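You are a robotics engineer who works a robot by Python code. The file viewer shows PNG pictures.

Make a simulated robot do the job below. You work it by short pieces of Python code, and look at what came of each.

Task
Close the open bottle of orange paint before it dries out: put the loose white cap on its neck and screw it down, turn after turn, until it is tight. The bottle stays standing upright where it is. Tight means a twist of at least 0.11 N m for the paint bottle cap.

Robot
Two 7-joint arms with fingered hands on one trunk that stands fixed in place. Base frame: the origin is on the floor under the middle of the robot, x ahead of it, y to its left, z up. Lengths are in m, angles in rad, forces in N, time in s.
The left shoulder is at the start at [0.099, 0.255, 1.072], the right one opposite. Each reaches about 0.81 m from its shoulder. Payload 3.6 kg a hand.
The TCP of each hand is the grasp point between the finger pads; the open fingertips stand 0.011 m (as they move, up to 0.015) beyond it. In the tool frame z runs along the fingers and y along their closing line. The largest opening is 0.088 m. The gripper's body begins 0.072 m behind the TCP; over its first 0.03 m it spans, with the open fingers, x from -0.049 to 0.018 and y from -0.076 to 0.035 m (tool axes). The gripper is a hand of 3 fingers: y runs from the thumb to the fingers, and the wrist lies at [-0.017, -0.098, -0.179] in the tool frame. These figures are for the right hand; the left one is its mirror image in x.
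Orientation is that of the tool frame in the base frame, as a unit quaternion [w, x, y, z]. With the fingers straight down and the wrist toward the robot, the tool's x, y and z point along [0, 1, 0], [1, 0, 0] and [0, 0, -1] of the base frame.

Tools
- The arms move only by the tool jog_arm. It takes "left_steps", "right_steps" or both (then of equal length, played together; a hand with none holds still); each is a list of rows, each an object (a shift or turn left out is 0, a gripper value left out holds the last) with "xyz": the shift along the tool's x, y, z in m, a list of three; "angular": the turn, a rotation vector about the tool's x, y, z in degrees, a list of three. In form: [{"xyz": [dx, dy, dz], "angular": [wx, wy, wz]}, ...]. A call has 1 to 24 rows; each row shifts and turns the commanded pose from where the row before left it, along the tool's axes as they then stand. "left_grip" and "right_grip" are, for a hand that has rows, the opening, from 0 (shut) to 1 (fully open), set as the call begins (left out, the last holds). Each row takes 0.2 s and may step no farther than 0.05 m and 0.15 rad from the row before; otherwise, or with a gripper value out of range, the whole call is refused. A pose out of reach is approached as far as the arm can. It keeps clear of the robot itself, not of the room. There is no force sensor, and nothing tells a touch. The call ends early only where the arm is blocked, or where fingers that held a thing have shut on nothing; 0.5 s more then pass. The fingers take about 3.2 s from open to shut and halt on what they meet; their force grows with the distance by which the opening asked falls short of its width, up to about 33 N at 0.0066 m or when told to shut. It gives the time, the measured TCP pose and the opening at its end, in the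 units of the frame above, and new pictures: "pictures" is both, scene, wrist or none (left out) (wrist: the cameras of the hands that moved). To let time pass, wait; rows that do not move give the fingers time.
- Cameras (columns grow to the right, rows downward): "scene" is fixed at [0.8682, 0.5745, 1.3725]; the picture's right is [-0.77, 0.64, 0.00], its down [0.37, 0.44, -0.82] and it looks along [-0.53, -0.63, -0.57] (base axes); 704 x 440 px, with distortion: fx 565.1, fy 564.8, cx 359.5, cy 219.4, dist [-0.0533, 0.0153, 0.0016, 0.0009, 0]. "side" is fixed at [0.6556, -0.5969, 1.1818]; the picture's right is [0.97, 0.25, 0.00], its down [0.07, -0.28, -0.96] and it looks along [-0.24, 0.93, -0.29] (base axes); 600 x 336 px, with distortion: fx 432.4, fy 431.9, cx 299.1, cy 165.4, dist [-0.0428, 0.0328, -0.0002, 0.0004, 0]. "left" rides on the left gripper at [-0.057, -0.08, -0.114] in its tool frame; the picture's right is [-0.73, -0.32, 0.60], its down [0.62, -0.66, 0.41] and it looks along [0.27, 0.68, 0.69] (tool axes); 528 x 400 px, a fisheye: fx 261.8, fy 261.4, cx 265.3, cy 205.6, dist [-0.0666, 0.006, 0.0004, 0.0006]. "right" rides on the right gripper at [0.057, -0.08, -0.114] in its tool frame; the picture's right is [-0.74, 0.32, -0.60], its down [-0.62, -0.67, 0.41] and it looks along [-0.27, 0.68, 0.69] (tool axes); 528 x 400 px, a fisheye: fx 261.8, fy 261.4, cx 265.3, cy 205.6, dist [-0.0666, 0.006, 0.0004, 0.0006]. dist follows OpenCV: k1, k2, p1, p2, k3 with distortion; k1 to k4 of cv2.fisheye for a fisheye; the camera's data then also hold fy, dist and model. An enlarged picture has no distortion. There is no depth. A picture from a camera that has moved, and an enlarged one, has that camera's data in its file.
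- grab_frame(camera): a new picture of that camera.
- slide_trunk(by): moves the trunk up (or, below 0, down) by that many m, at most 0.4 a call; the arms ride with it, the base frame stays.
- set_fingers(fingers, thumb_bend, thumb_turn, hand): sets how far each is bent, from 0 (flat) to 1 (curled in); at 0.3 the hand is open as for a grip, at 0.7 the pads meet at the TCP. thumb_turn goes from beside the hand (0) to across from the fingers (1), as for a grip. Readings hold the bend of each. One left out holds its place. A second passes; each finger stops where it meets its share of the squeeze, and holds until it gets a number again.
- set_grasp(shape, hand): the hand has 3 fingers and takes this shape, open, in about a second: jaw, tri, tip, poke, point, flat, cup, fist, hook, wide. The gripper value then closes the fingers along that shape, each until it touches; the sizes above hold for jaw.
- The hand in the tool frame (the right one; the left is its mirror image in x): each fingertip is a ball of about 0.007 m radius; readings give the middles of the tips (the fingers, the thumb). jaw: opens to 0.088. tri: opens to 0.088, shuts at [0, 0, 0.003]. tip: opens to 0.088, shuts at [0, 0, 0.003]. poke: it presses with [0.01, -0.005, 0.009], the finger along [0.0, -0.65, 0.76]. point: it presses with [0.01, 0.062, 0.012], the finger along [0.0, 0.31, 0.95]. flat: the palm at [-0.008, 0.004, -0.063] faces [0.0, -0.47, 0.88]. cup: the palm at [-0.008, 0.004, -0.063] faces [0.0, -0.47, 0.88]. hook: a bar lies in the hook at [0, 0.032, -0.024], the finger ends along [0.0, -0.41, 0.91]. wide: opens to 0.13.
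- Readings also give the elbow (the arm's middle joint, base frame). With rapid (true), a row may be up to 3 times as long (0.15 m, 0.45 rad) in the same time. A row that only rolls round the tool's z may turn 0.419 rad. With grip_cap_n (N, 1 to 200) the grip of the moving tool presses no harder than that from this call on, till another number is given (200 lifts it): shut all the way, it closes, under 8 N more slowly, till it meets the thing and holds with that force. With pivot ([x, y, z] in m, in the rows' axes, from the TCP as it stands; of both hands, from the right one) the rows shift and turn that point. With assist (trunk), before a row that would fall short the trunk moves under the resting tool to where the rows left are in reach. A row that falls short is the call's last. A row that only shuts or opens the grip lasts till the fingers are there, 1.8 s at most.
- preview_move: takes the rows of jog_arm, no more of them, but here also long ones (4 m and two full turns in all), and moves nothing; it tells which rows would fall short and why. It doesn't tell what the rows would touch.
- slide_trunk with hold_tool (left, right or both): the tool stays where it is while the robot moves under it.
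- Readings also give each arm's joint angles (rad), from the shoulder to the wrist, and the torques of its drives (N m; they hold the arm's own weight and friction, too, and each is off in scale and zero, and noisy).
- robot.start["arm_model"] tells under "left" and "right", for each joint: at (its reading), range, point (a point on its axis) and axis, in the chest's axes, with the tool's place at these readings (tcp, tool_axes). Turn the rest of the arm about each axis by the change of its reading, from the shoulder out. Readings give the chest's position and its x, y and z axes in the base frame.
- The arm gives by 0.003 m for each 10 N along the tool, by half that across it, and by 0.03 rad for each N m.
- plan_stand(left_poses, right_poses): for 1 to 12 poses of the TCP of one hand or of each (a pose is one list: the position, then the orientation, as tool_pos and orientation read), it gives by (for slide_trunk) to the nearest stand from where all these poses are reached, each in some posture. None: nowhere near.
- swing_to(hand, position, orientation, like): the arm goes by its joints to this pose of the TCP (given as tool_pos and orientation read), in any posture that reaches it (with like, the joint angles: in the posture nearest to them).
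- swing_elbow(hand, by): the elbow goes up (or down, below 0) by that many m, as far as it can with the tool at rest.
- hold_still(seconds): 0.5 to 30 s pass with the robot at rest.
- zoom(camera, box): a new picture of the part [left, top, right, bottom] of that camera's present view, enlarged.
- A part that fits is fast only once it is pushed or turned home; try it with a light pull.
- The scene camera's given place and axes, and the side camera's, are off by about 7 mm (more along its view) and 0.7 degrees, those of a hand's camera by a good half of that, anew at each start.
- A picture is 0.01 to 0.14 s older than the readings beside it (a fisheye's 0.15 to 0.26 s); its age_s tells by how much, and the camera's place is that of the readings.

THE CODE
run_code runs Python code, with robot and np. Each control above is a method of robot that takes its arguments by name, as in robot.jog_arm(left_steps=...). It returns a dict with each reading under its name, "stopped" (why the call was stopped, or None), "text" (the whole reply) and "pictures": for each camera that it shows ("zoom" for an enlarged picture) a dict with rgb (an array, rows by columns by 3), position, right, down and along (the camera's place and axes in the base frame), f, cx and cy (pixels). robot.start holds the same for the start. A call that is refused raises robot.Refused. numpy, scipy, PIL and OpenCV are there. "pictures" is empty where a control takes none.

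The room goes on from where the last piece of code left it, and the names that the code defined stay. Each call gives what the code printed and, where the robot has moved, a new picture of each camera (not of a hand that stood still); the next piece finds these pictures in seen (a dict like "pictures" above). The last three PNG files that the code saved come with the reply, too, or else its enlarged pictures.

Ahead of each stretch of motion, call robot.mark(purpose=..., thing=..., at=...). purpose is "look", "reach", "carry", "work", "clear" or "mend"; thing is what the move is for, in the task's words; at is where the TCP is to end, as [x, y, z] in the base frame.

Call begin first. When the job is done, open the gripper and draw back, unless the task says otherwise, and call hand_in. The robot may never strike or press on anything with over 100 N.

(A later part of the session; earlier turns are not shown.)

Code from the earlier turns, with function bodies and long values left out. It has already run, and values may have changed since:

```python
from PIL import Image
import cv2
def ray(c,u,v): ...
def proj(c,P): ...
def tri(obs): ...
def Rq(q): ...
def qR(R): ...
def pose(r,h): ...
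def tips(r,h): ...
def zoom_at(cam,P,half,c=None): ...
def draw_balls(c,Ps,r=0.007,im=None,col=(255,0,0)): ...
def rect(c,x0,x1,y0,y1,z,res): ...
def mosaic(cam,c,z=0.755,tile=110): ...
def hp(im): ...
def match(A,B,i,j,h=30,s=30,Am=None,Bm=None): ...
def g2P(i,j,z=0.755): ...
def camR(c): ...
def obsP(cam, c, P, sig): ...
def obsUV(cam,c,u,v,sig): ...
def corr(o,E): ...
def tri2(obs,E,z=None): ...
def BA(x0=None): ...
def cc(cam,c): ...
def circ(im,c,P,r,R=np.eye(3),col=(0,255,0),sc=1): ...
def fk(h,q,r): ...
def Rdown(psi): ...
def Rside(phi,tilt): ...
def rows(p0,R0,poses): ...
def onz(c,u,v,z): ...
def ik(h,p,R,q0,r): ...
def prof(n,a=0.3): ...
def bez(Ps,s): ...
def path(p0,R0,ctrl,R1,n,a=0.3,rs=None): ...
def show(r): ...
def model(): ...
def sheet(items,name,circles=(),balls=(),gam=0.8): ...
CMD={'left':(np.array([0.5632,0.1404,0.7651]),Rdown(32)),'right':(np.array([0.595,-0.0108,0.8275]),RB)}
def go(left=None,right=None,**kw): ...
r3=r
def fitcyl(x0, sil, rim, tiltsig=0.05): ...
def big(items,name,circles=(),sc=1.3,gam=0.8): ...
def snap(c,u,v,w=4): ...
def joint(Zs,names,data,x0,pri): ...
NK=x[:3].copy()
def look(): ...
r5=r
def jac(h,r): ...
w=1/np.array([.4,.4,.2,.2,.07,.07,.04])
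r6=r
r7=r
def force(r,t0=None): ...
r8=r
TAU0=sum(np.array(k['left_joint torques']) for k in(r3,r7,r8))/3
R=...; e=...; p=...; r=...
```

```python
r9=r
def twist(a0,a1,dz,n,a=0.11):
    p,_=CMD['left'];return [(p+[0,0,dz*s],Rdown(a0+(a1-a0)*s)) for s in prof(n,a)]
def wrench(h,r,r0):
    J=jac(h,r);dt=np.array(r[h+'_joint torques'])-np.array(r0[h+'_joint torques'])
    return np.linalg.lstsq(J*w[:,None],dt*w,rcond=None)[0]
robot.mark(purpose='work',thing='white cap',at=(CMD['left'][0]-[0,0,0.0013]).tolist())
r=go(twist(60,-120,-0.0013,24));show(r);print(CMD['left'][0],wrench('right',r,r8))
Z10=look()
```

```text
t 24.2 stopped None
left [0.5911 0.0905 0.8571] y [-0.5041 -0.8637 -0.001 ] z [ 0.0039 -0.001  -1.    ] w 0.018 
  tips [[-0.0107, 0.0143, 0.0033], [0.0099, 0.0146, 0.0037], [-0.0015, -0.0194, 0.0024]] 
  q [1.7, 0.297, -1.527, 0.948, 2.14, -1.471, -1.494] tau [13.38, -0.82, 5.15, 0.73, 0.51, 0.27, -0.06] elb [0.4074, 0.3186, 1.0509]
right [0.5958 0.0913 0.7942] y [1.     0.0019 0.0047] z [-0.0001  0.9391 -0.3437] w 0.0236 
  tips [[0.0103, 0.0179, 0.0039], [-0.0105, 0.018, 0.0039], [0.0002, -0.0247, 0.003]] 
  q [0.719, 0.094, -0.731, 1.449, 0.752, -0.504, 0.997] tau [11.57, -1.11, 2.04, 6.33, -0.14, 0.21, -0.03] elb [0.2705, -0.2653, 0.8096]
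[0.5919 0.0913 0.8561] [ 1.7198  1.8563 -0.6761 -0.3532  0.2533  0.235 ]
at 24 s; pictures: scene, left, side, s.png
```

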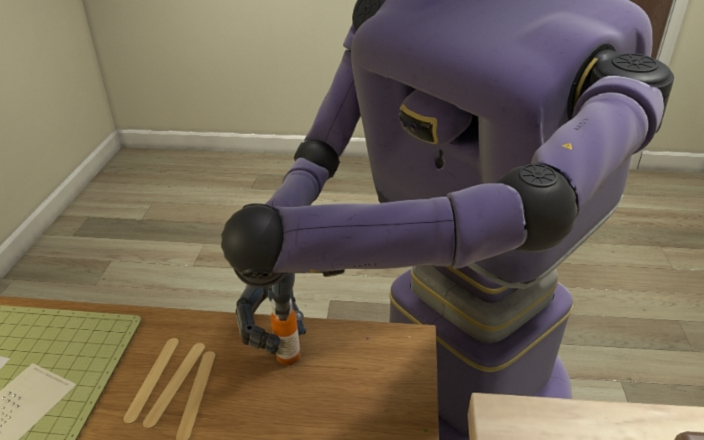

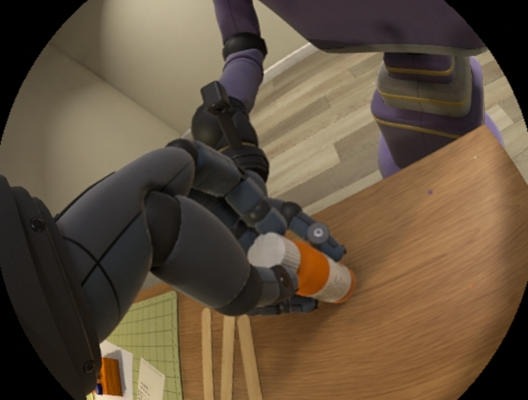

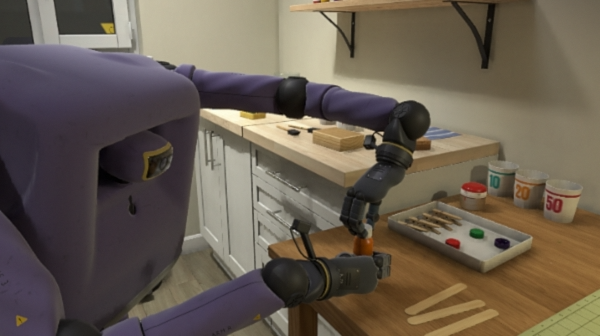

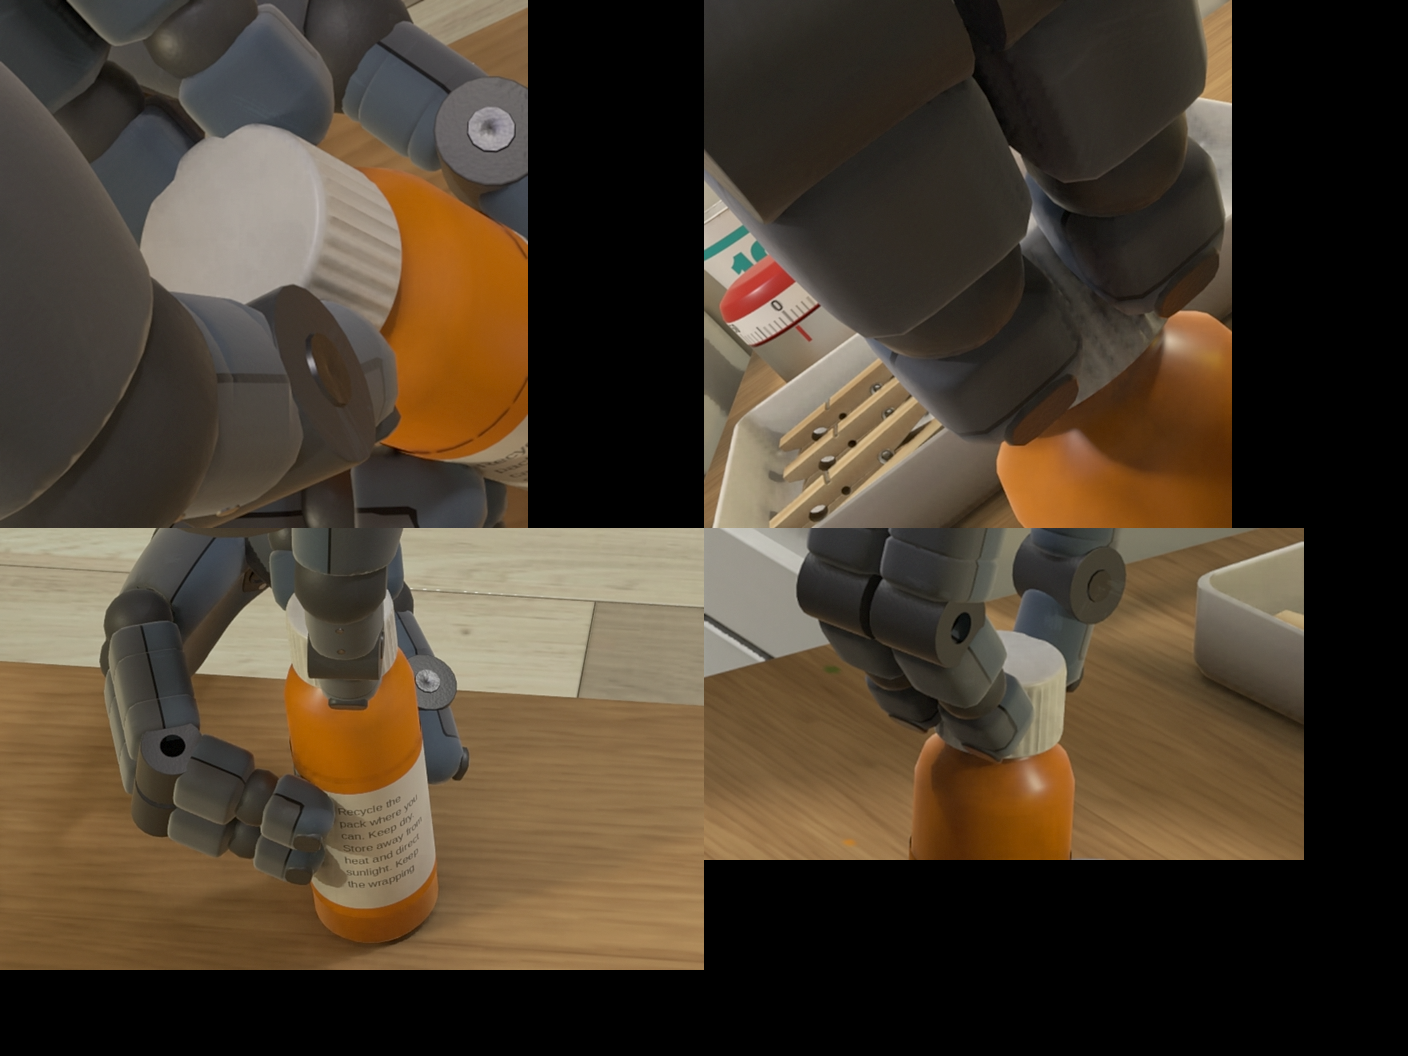

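```python
r10=r
robot.mark(purpose='work',thing='white cap',at=CMD['left'][0].tolist())
r=go([CMD['left']]+twist(-120,60,0,11,0.25),left_grip=0.46);show(r);print(CMD['left'][0],wrench('right',r,r8))
Z11=look()
```

```text
t 28.2 stopped None
left [0.5921 0.0895 0.8562] y [ 0.4986  0.8668 -0.0019] z [-0.0005 -0.0019 -1.    ] w 0.0408 
  tips [[-0.0096, 0.0276, 0.0028], [0.0097, 0.0273, 0.0035], [0.0007, -0.0294, 0.0014]] 
  q [1.927, 0.138, -1.887, 1.442, 1.285, -1.744, 2.33] tau [13.19, -0.45, 5.68, -1.12, -0.31, -0.32, 0.01] elb [0.4115, 0.2712, 1.1093]
right [0.5957 0.0917 0.7941] y [1.     0.0019 0.0047] z [-0.0001  0.9391 -0.3437] w 0.0248 
  tips [[0.0103, 0.0179, 0.0039], [-0.0105, 0.018, 0.0039], [0.0006, -0.0256, 0.0024]] 
  q [0.719, 0.093, -0.731, 1.447, 0.754, -0.503, 0.995] tau [11.82, -0.28, 2.44, 6.2, -0.04, 0.57, 0.0] elb [0.2726, -0.2646, 0.8103]
[0.5919 0.0913 0.8561] [ 2.6258  0.3368 -1.7806  0.2315 -0.0326  0.5744]
at 28 s; pictures: scene, left, side, s.png
```

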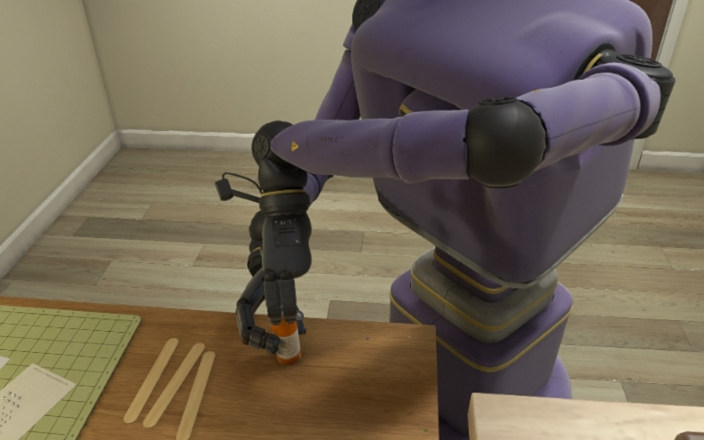

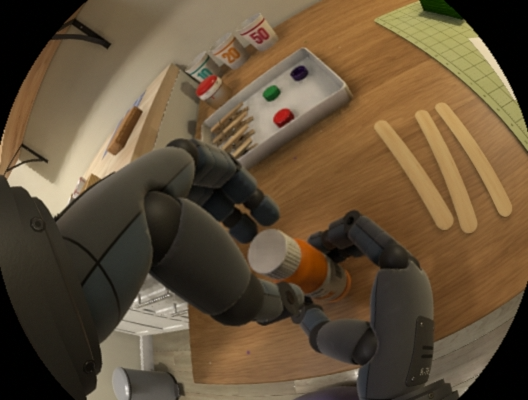

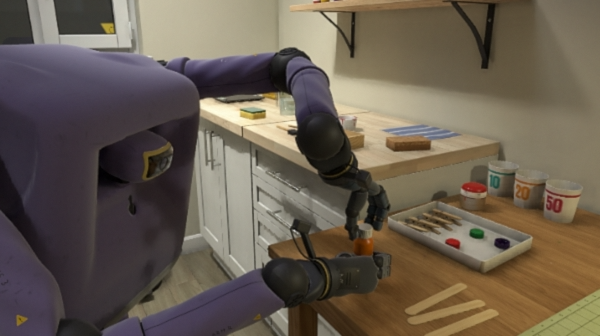

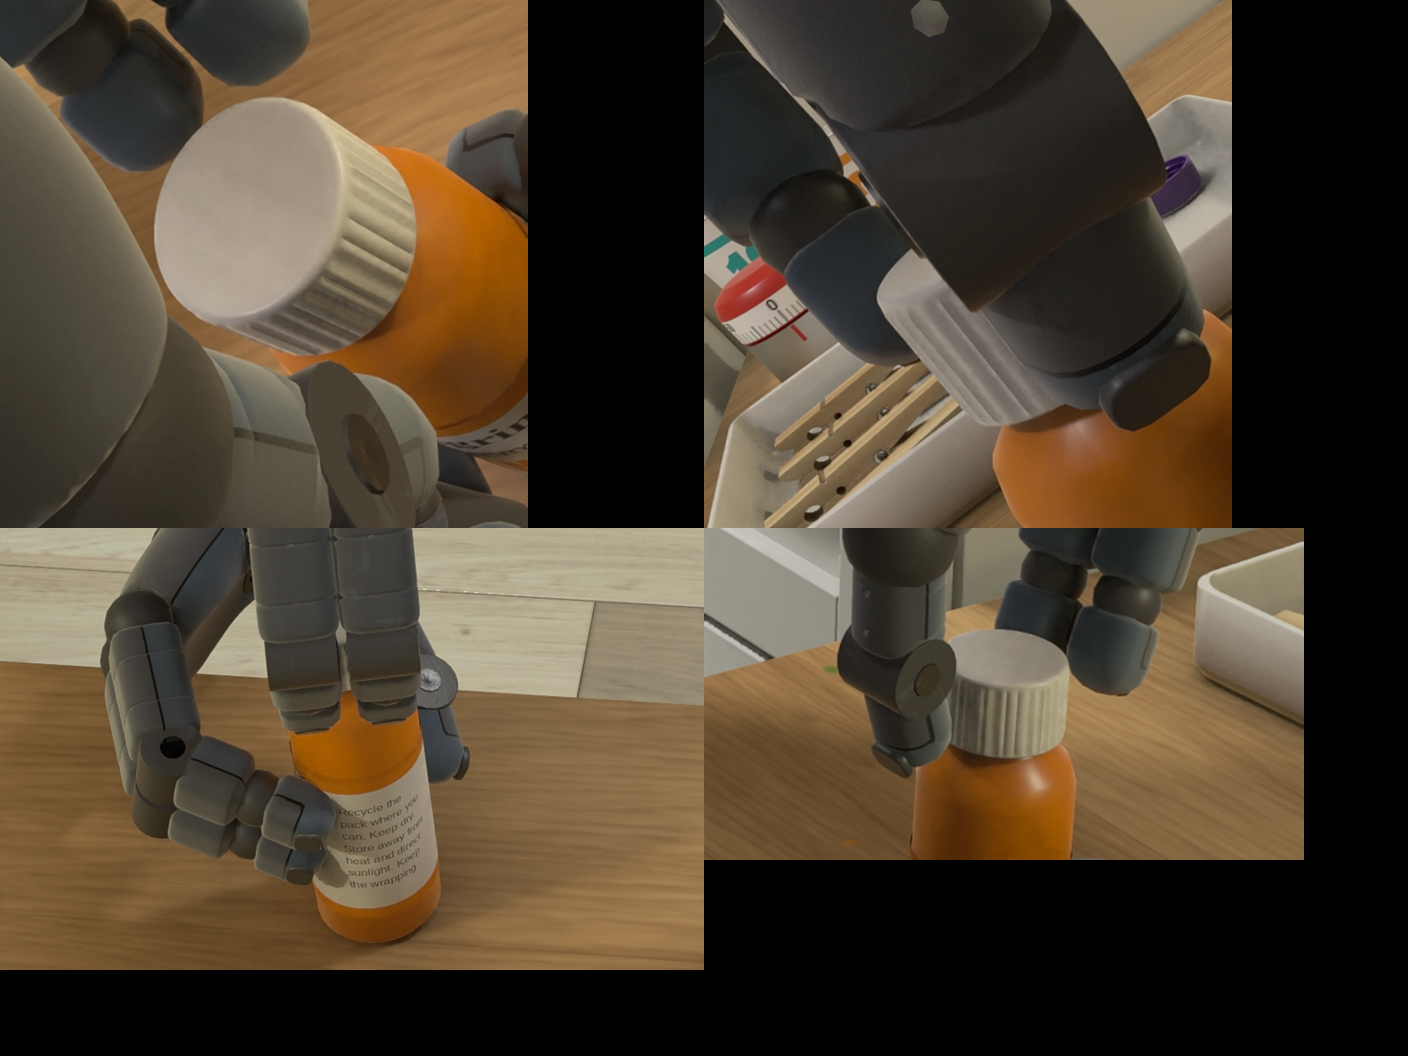

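```python
r11=r
def capshot(): return robot.zoom(camera='left',box=[232,212,322,302])['pictures']['zoom']
def labshot(): return robot.zoom(camera='scene',box=[230,300,340,372])['pictures']['zoom']
free1=capshot();lab0=labshot()
p,R=CMD['left'];e=p+[0.0003,0.0002,-0.0006]
robot.mark(purpose='work',thing='white cap',at=(e-[0,0,0.0008]).tolist())
r=go([(e,R),(e,R)],[CMD['right']]*2,right_grip=0,grip_cap_n=23,nopv=True)
r=go([(e,R)],left_grip=0,grip_cap_n=15,nopv=True);show(r);r12=r
A0=capshot()
r=go(twist(60,-30,-0.0008,13,0.16));show(r);r13=r
A1=capshot();lab1=labshot()
def enh(z):
    g=z['rgb'].astype(np.float32).mean(2);g=np.log(g+5);h=cv2.GaussianBlur(g,(0,0),2)-cv2.GaussianBlur(g,(0,0),12)
    return np.repeat(np.clip(128+h*3500,0,255).astype(np.uint8)[...,None],3,2)
def cmp_(L,name='c.png'): Image.fromarray(np.concatenate([np.concatenate([z['rgb'] for z in L],1),np.concatenate([enh(z) for z in L],1)],0)).save(name)
cmp_([free1,A0,A1])
Z12=look()
```

```text
t 31.0 stopped None
left [0.5926 0.0899 0.8544] y [0.5019 0.8649 0.003 ] z [ 0.0044  0.0009 -1.    ] w 0.0199 
  tips [[-0.0099, 0.0168, 0.0029], [0.0096, 0.0165, 0.0026], [0.0002, -0.019, 0.002]] 
  q [1.925, 0.14, -1.888, 1.442, 1.281, -1.74, 2.325] tau [13.09, -0.94, 5.83, -1.04, -0.23, -0.31, 0.0] elb [0.413, 0.2696, 1.1126]
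right [0.5957 0.0918 0.7941] y [1.     0.0019 0.0047] z [-0.0001  0.9391 -0.3437] w 0.023 
  tips [[0.0098, 0.0179, 0.0033], [-0.0105, 0.018, 0.0039], [0.0006, -0.0256, 0.0024]] 
  q [0.719, 0.093, -0.731, 1.447, 0.754, -0.503, 0.995] tau [11.95, -0.84, 2.66, 6.0, -0.12, 0.55, 0.02] elb [0.2726, -0.2646, 0.8103]
t 34.0 stopped None
left [0.5915 0.092  0.8535] y [ 0.8646 -0.5023  0.0072] z [ 0.0065 -0.0032 -1.    ] w 0.0185 
  tips [[-0.0097, 0.0157, 0.0029], [0.0102, 0.0159, 0.0026], [-0.0015, -0.0178, 0.0017]] 
  q [2.004, 0.55, -1.988, 1.77, 1.161, -0.768, 0.939] tau [11.49, -1.3, 6.63, -0.71, 0.02, 0.48, -0.11] elb [0.3745, 0.3955, 1.1262]
right [0.5958 0.0915 0.7941] y [ 1.     -0.0044  0.0038] z [ 0.0054  0.9412 -0.3378] w 0.0217 
  tips [[0.0101, 0.0175, 0.0033], [-0.0097, 0.0175, 0.0033], [0.0006, -0.0256, 0.0024]] 
  q [0.714, 0.091, -0.728, 1.447, 0.749, -0.499, 0.998] tau [10.65, -0.99, 2.22, 5.74, -0.09, 0.34, 0.07] elb [0.2707, -0.2641, 0.8098]
at 34 s; pictures: scene, left, side, c.png, s.png
```

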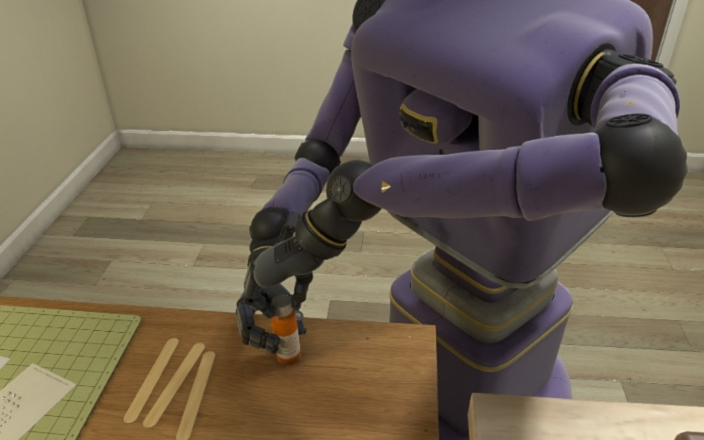

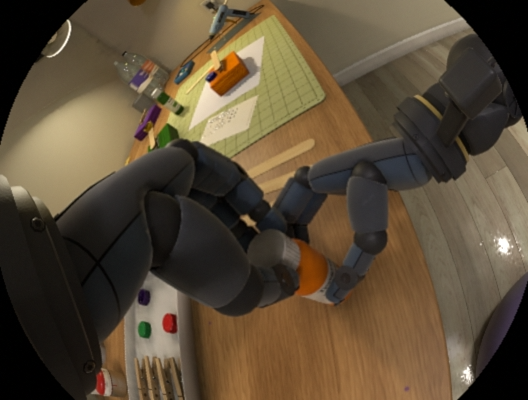

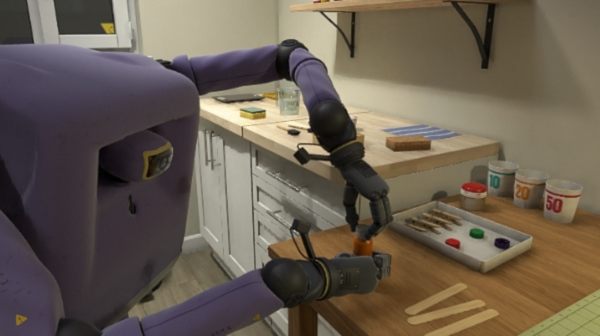

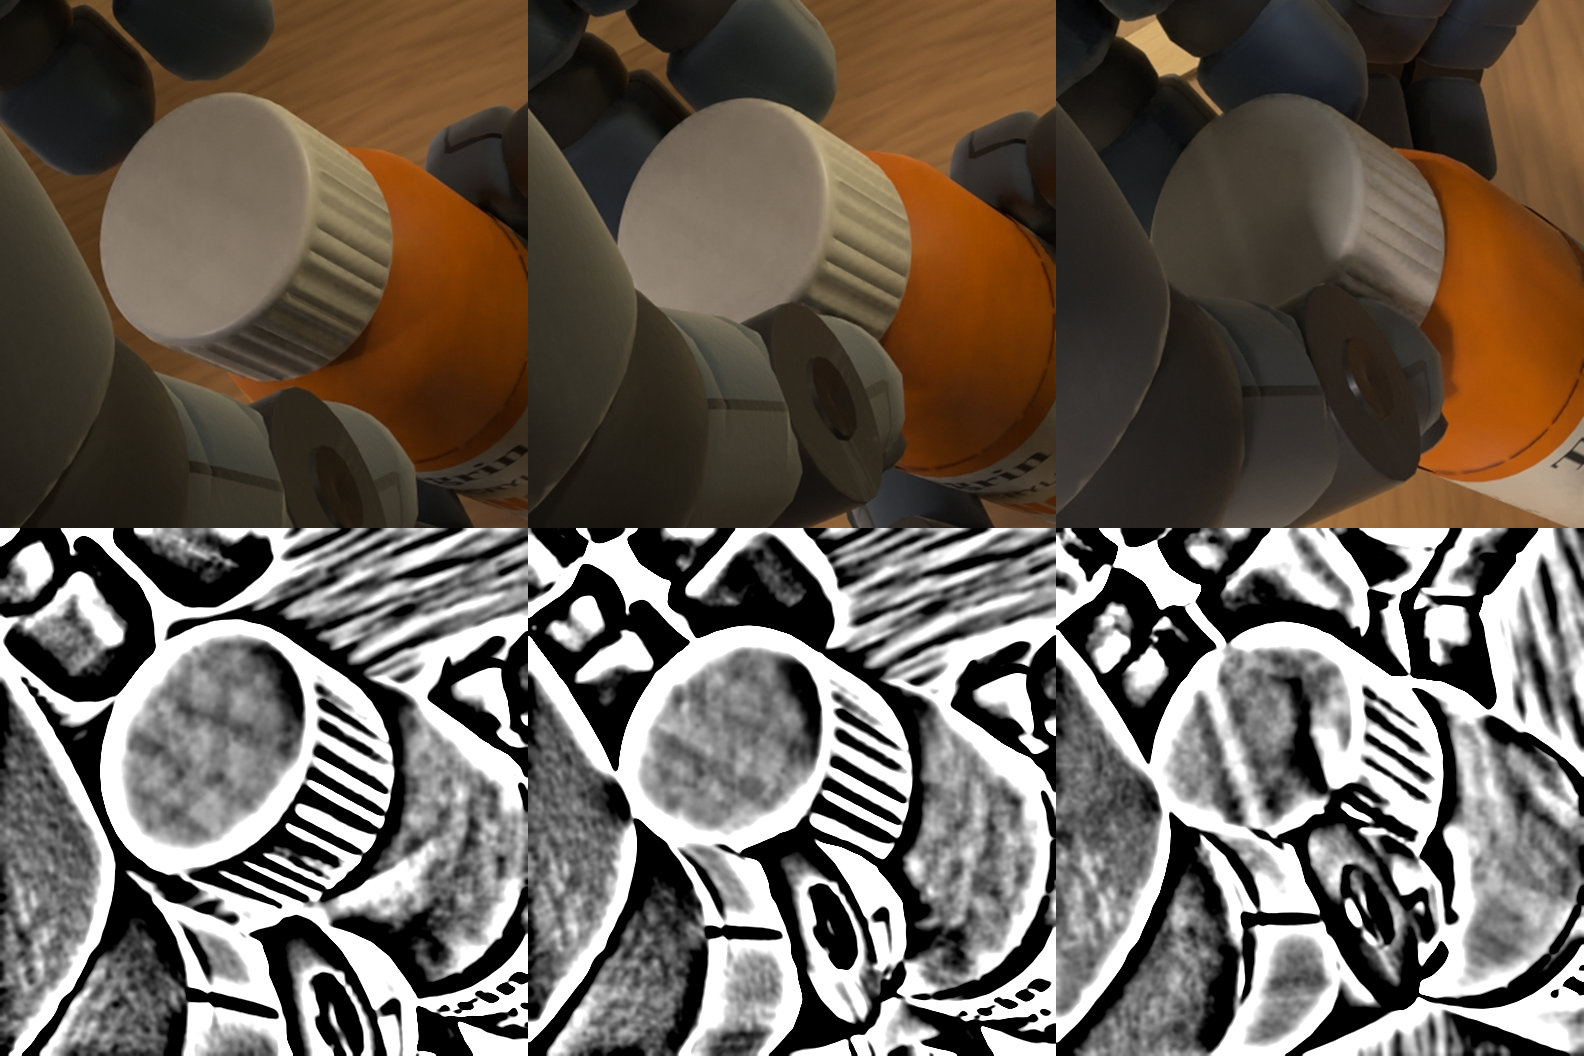

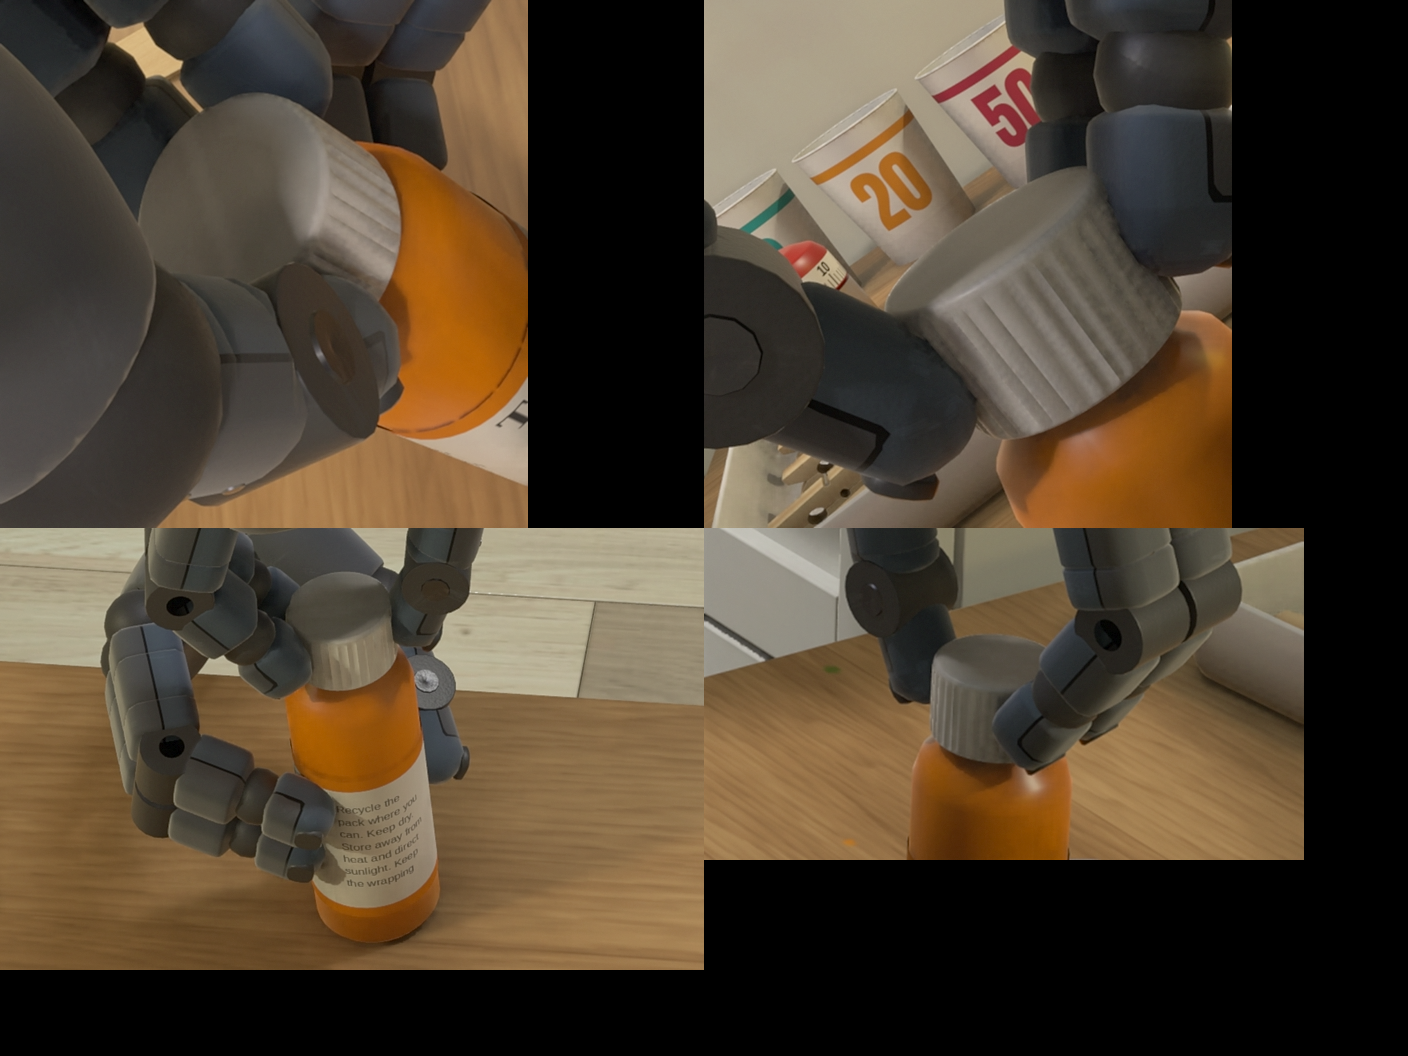

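```python
def ribshot(): return robot.zoom(camera='right',box=[158,138,248,228])['pictures']['zoom']
B1=ribshot()
robot.mark(purpose='work',thing='white cap',at=CMD['left'][0].tolist())
r=go(twist(-30,-60,0,6,0.25));show(r);r14=r
B2=ribshot();A2=capshot();lab2=labshot()
cmp_([B1,B2,A2])
Image.fromarray(np.concatenate([z['rgb'][:,150:560] for z in(lab0,lab1,lab2)],1)).save('l.png')
```

```text
t 35.6 stopped None
left [0.5915 0.0922 0.8533] y [ 0.5019 -0.8649  0.0019] z [ 0.0005 -0.0019 -1.    ] w 0.0184 
  tips [[-0.0097, 0.0157, 0.0029], [0.0102, 0.0159, 0.0026], [-0.0033, -0.0178, 0.0025]] 
  q [1.92, 0.579, -1.888, 1.595, 1.742, -0.682, -0.091] tau [12.85, -0.76, 6.53, -0.51, -0.04, 0.39, -0.12] elb [0.3735, 0.4011, 1.1012]
right [0.5959 0.0918 0.7939] y [ 1.     -0.0082 -0.0006] z [ 0.0075  0.9408 -0.3389] w 0.0213 
  tips [[0.0101, 0.0175, 0.0033], [-0.0097, 0.0175, 0.0033], [0.0009, -0.025, 0.0033]] 
  q [0.712, 0.087, -0.723, 1.454, 0.735, -0.508, 1.007] tau [11.65, -1.47, 2.18, 6.41, 0.06, 0.58, -0.02] elb [0.27, -0.2631, 0.8086]
at 36 s; pictures: scene, left, side, c.png, l.png
```

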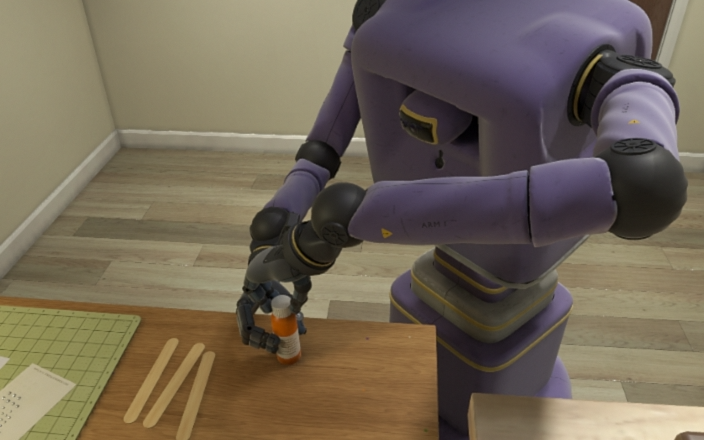

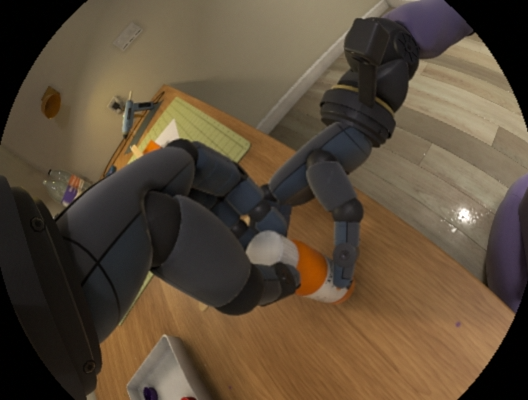

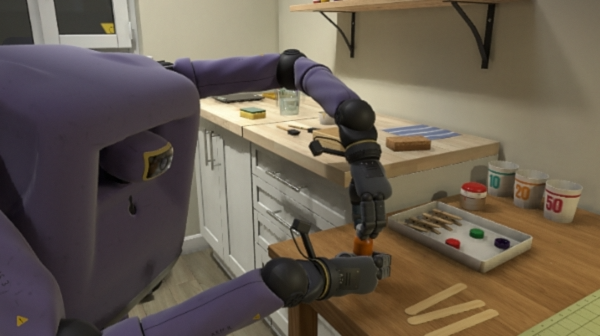

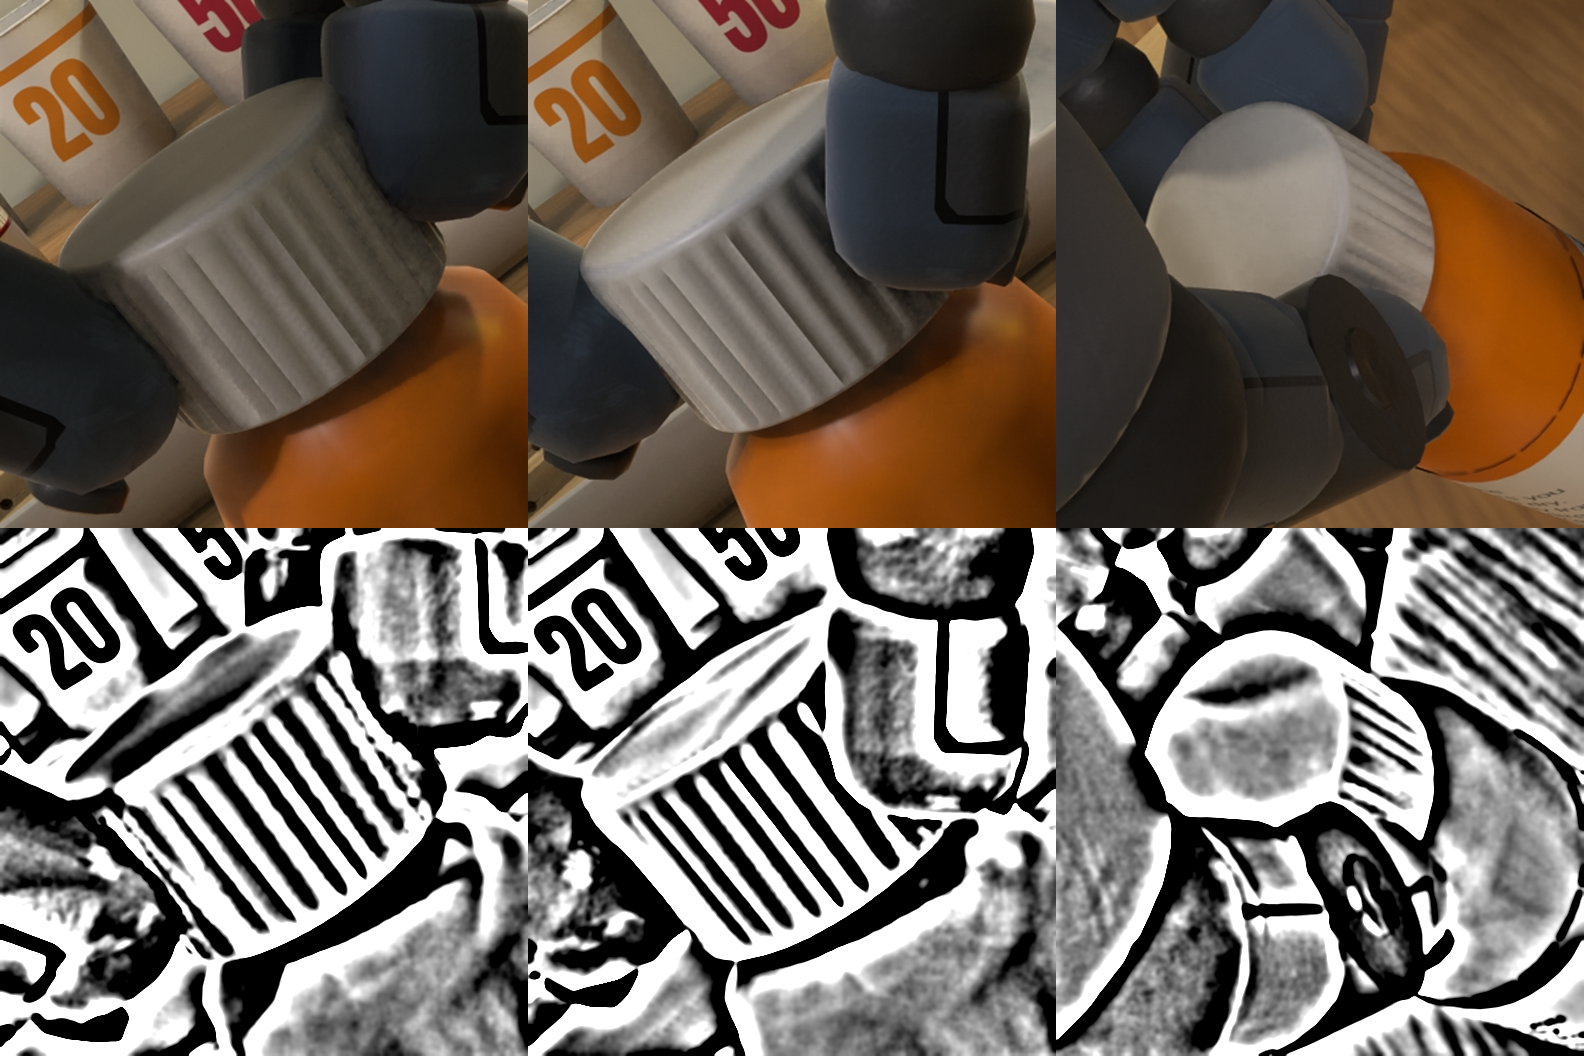

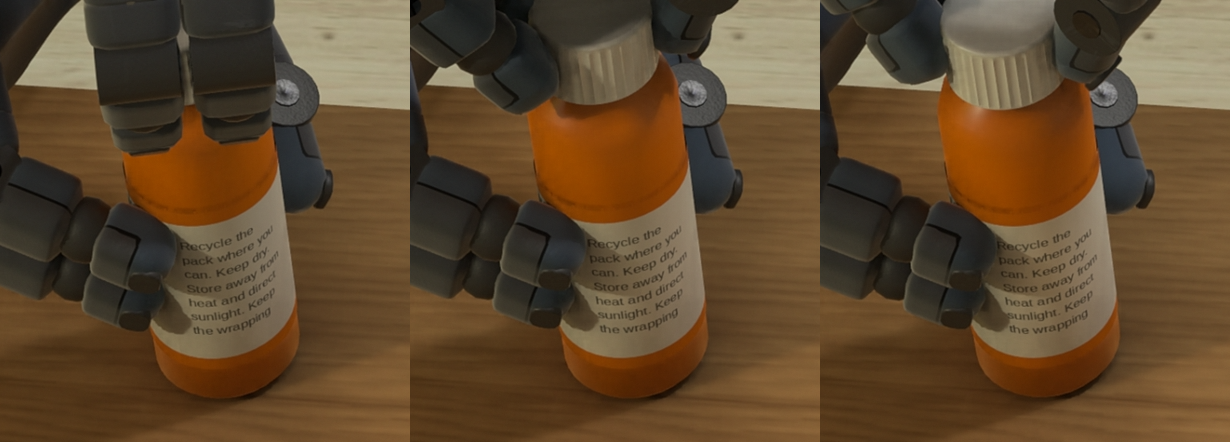

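```python
robot.mark(purpose='work',thing='white cap',at=CMD['left'][0].tolist())
r=go(twist(-60,-90,0,7,0.3),left_grip=0,grip_cap_n=21);show(r);r15=r
B3=ribshot();A3=capshot();lab3=labshot()
cmp_([B1,B2,B3])
Image.fromarray(np.concatenate([z['rgb'][:,150:560] for z in(lab1,lab2,lab3)],1)).save('l.png')
```

```text
t 37.6 stopped None
left [0.5913 0.0917 0.8534] y [ 0.002 -1.     0.004] z [ 0.002 -0.004 -1.   ] w 0.0178 
  tips [[-0.01, 0.0154, 0.0028], [0.0099, 0.0153, 0.0026], [-0.0047, -0.0173, 0.0019]] 
  q [1.754, 0.499, -1.653, 1.316, 2.075, -1.025, -0.918] tau [13.66, -0.47, 6.71, -0.39, 0.21, -0.12, -0.3] elb [0.3853, 0.3766, 1.066]
right [0.5956 0.0924 0.7939] y [ 0.9999 -0.0122  0.0001] z [ 0.0115  0.9408 -0.3389] w 0.0214 
  tips [[0.0111, 0.0158, 0.0017], [-0.0098, 0.0162, 0.0024], [0.0015, -0.0255, 0.0027]] 
  q [0.709, 0.082, -0.719, 1.45, 0.726, -0.508, 1.011] tau [12.06, -0.63, 2.65, 6.53, -0.13, 0.42, -0.06] elb [0.2705, -0.2639, 0.8086]
at 38 s; pictures: scene, left, side, c.png, l.png
```

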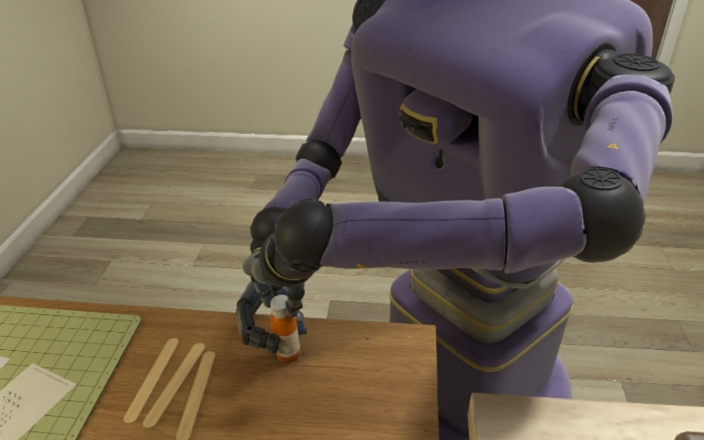

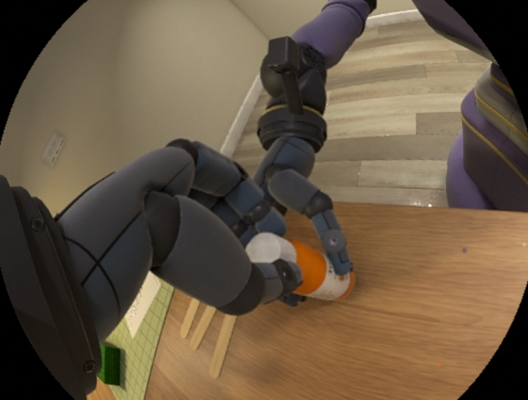

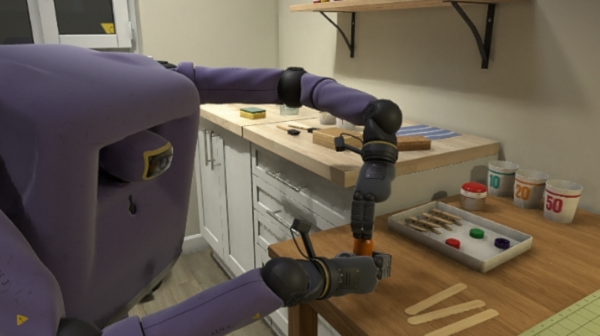

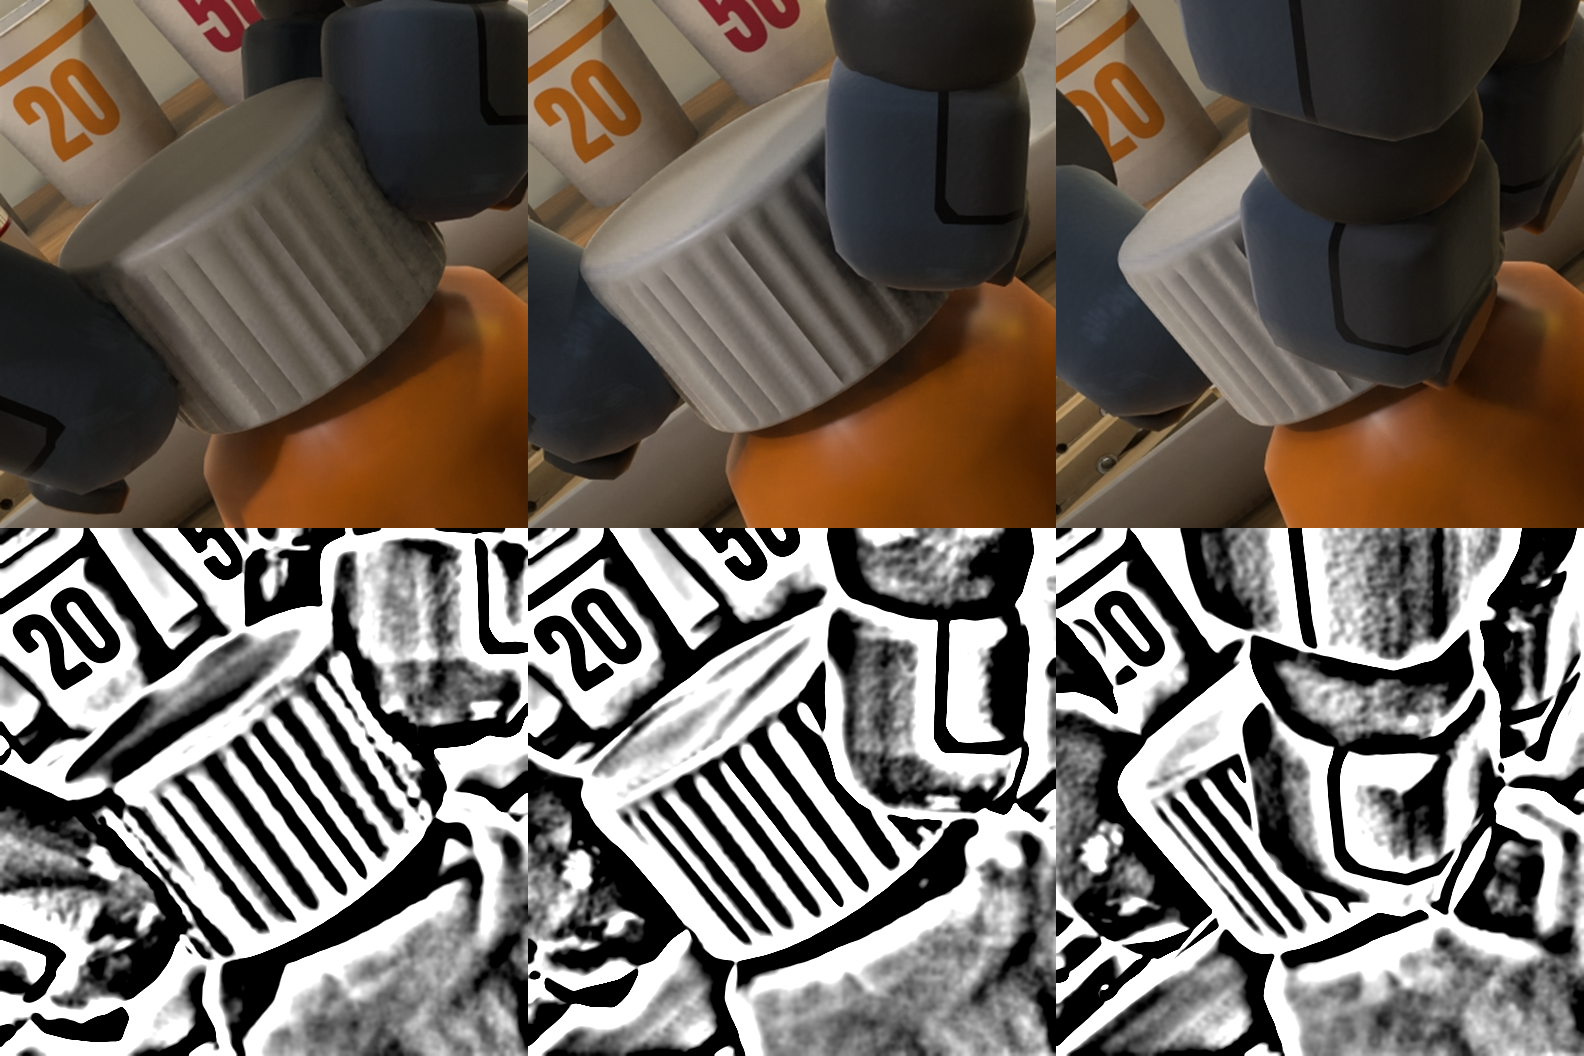

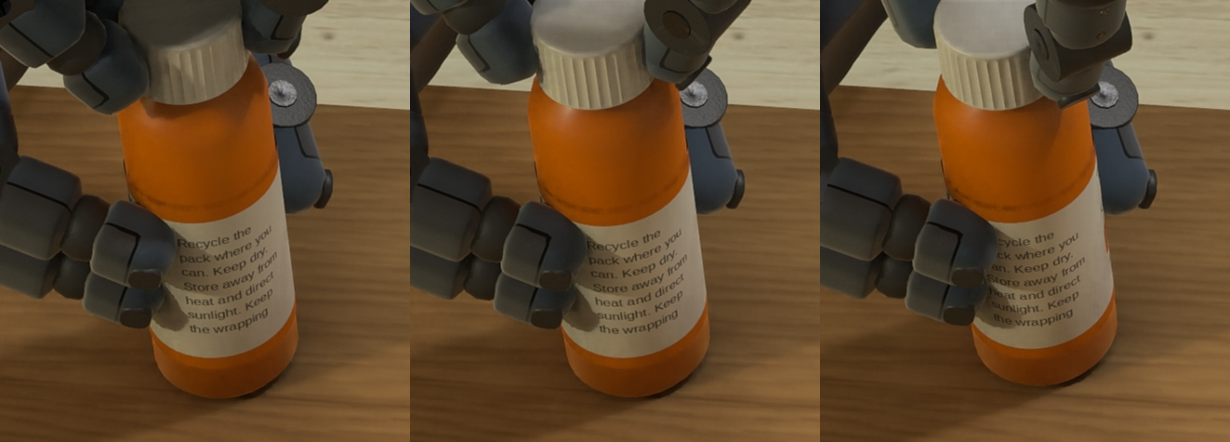

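```python
p,R=CMD['left'];e=np.array([0.52,0.21,0.99])
robot.mark(purpose='clear',thing='white cap',at=e.tolist())
r=go([(p,R)]+path(p,R,[p+[0,0,0.11],e],Rdown(-45),10,rs=lambda s:(s-0.15)/0.85),left_grip=0.55);show(r);r16=r
Z13=sheet([('left',NK-[0,0,0.05],55),('right',NK-[0,0,0.004],55),('scene',NK-[0,0,0.048],42),('side',NK-[0,0,0.015],22)],'s.png')
```

```text
t 41.6 stopped None
left [0.5204 0.2093 0.9901] y [ 0.7017 -0.7125  0.0063] z [ 0.0041 -0.0048 -1.    ] w 0.0481 
  tips [[-0.0103, 0.032, 0.0033], [0.0105, 0.0317, 0.0032], [-0.0003, -0.0329, 0.0025]] 
  q [2.274, 1.026, -1.848, 1.998, 1.747, -0.96, 0.183] tau [9.46, -4.18, 6.84, -1.38, 0.1, 0.42, 0.04] elb [0.264, 0.5082, 1.151]
right [0.5954 0.0936 0.794 ] y [1.     0.0003 0.002 ] z [ 0.0003  0.9408 -0.3389] w 0.0211 
  tips [[0.0095, 0.0184, 0.0042], [-0.01, 0.0183, 0.0043], [-0.001, -0.0237, 0.0017]] 
  q [0.717, 0.091, -0.728, 1.45, 0.752, -0.506, 1.0] tau [11.1, -0.6, 2.33, 6.33, -0.03, 0.49, 0.04] elb [0.2703, -0.2653, 0.8086]
at 42 s; pictures: scene, left, side, s.png
```

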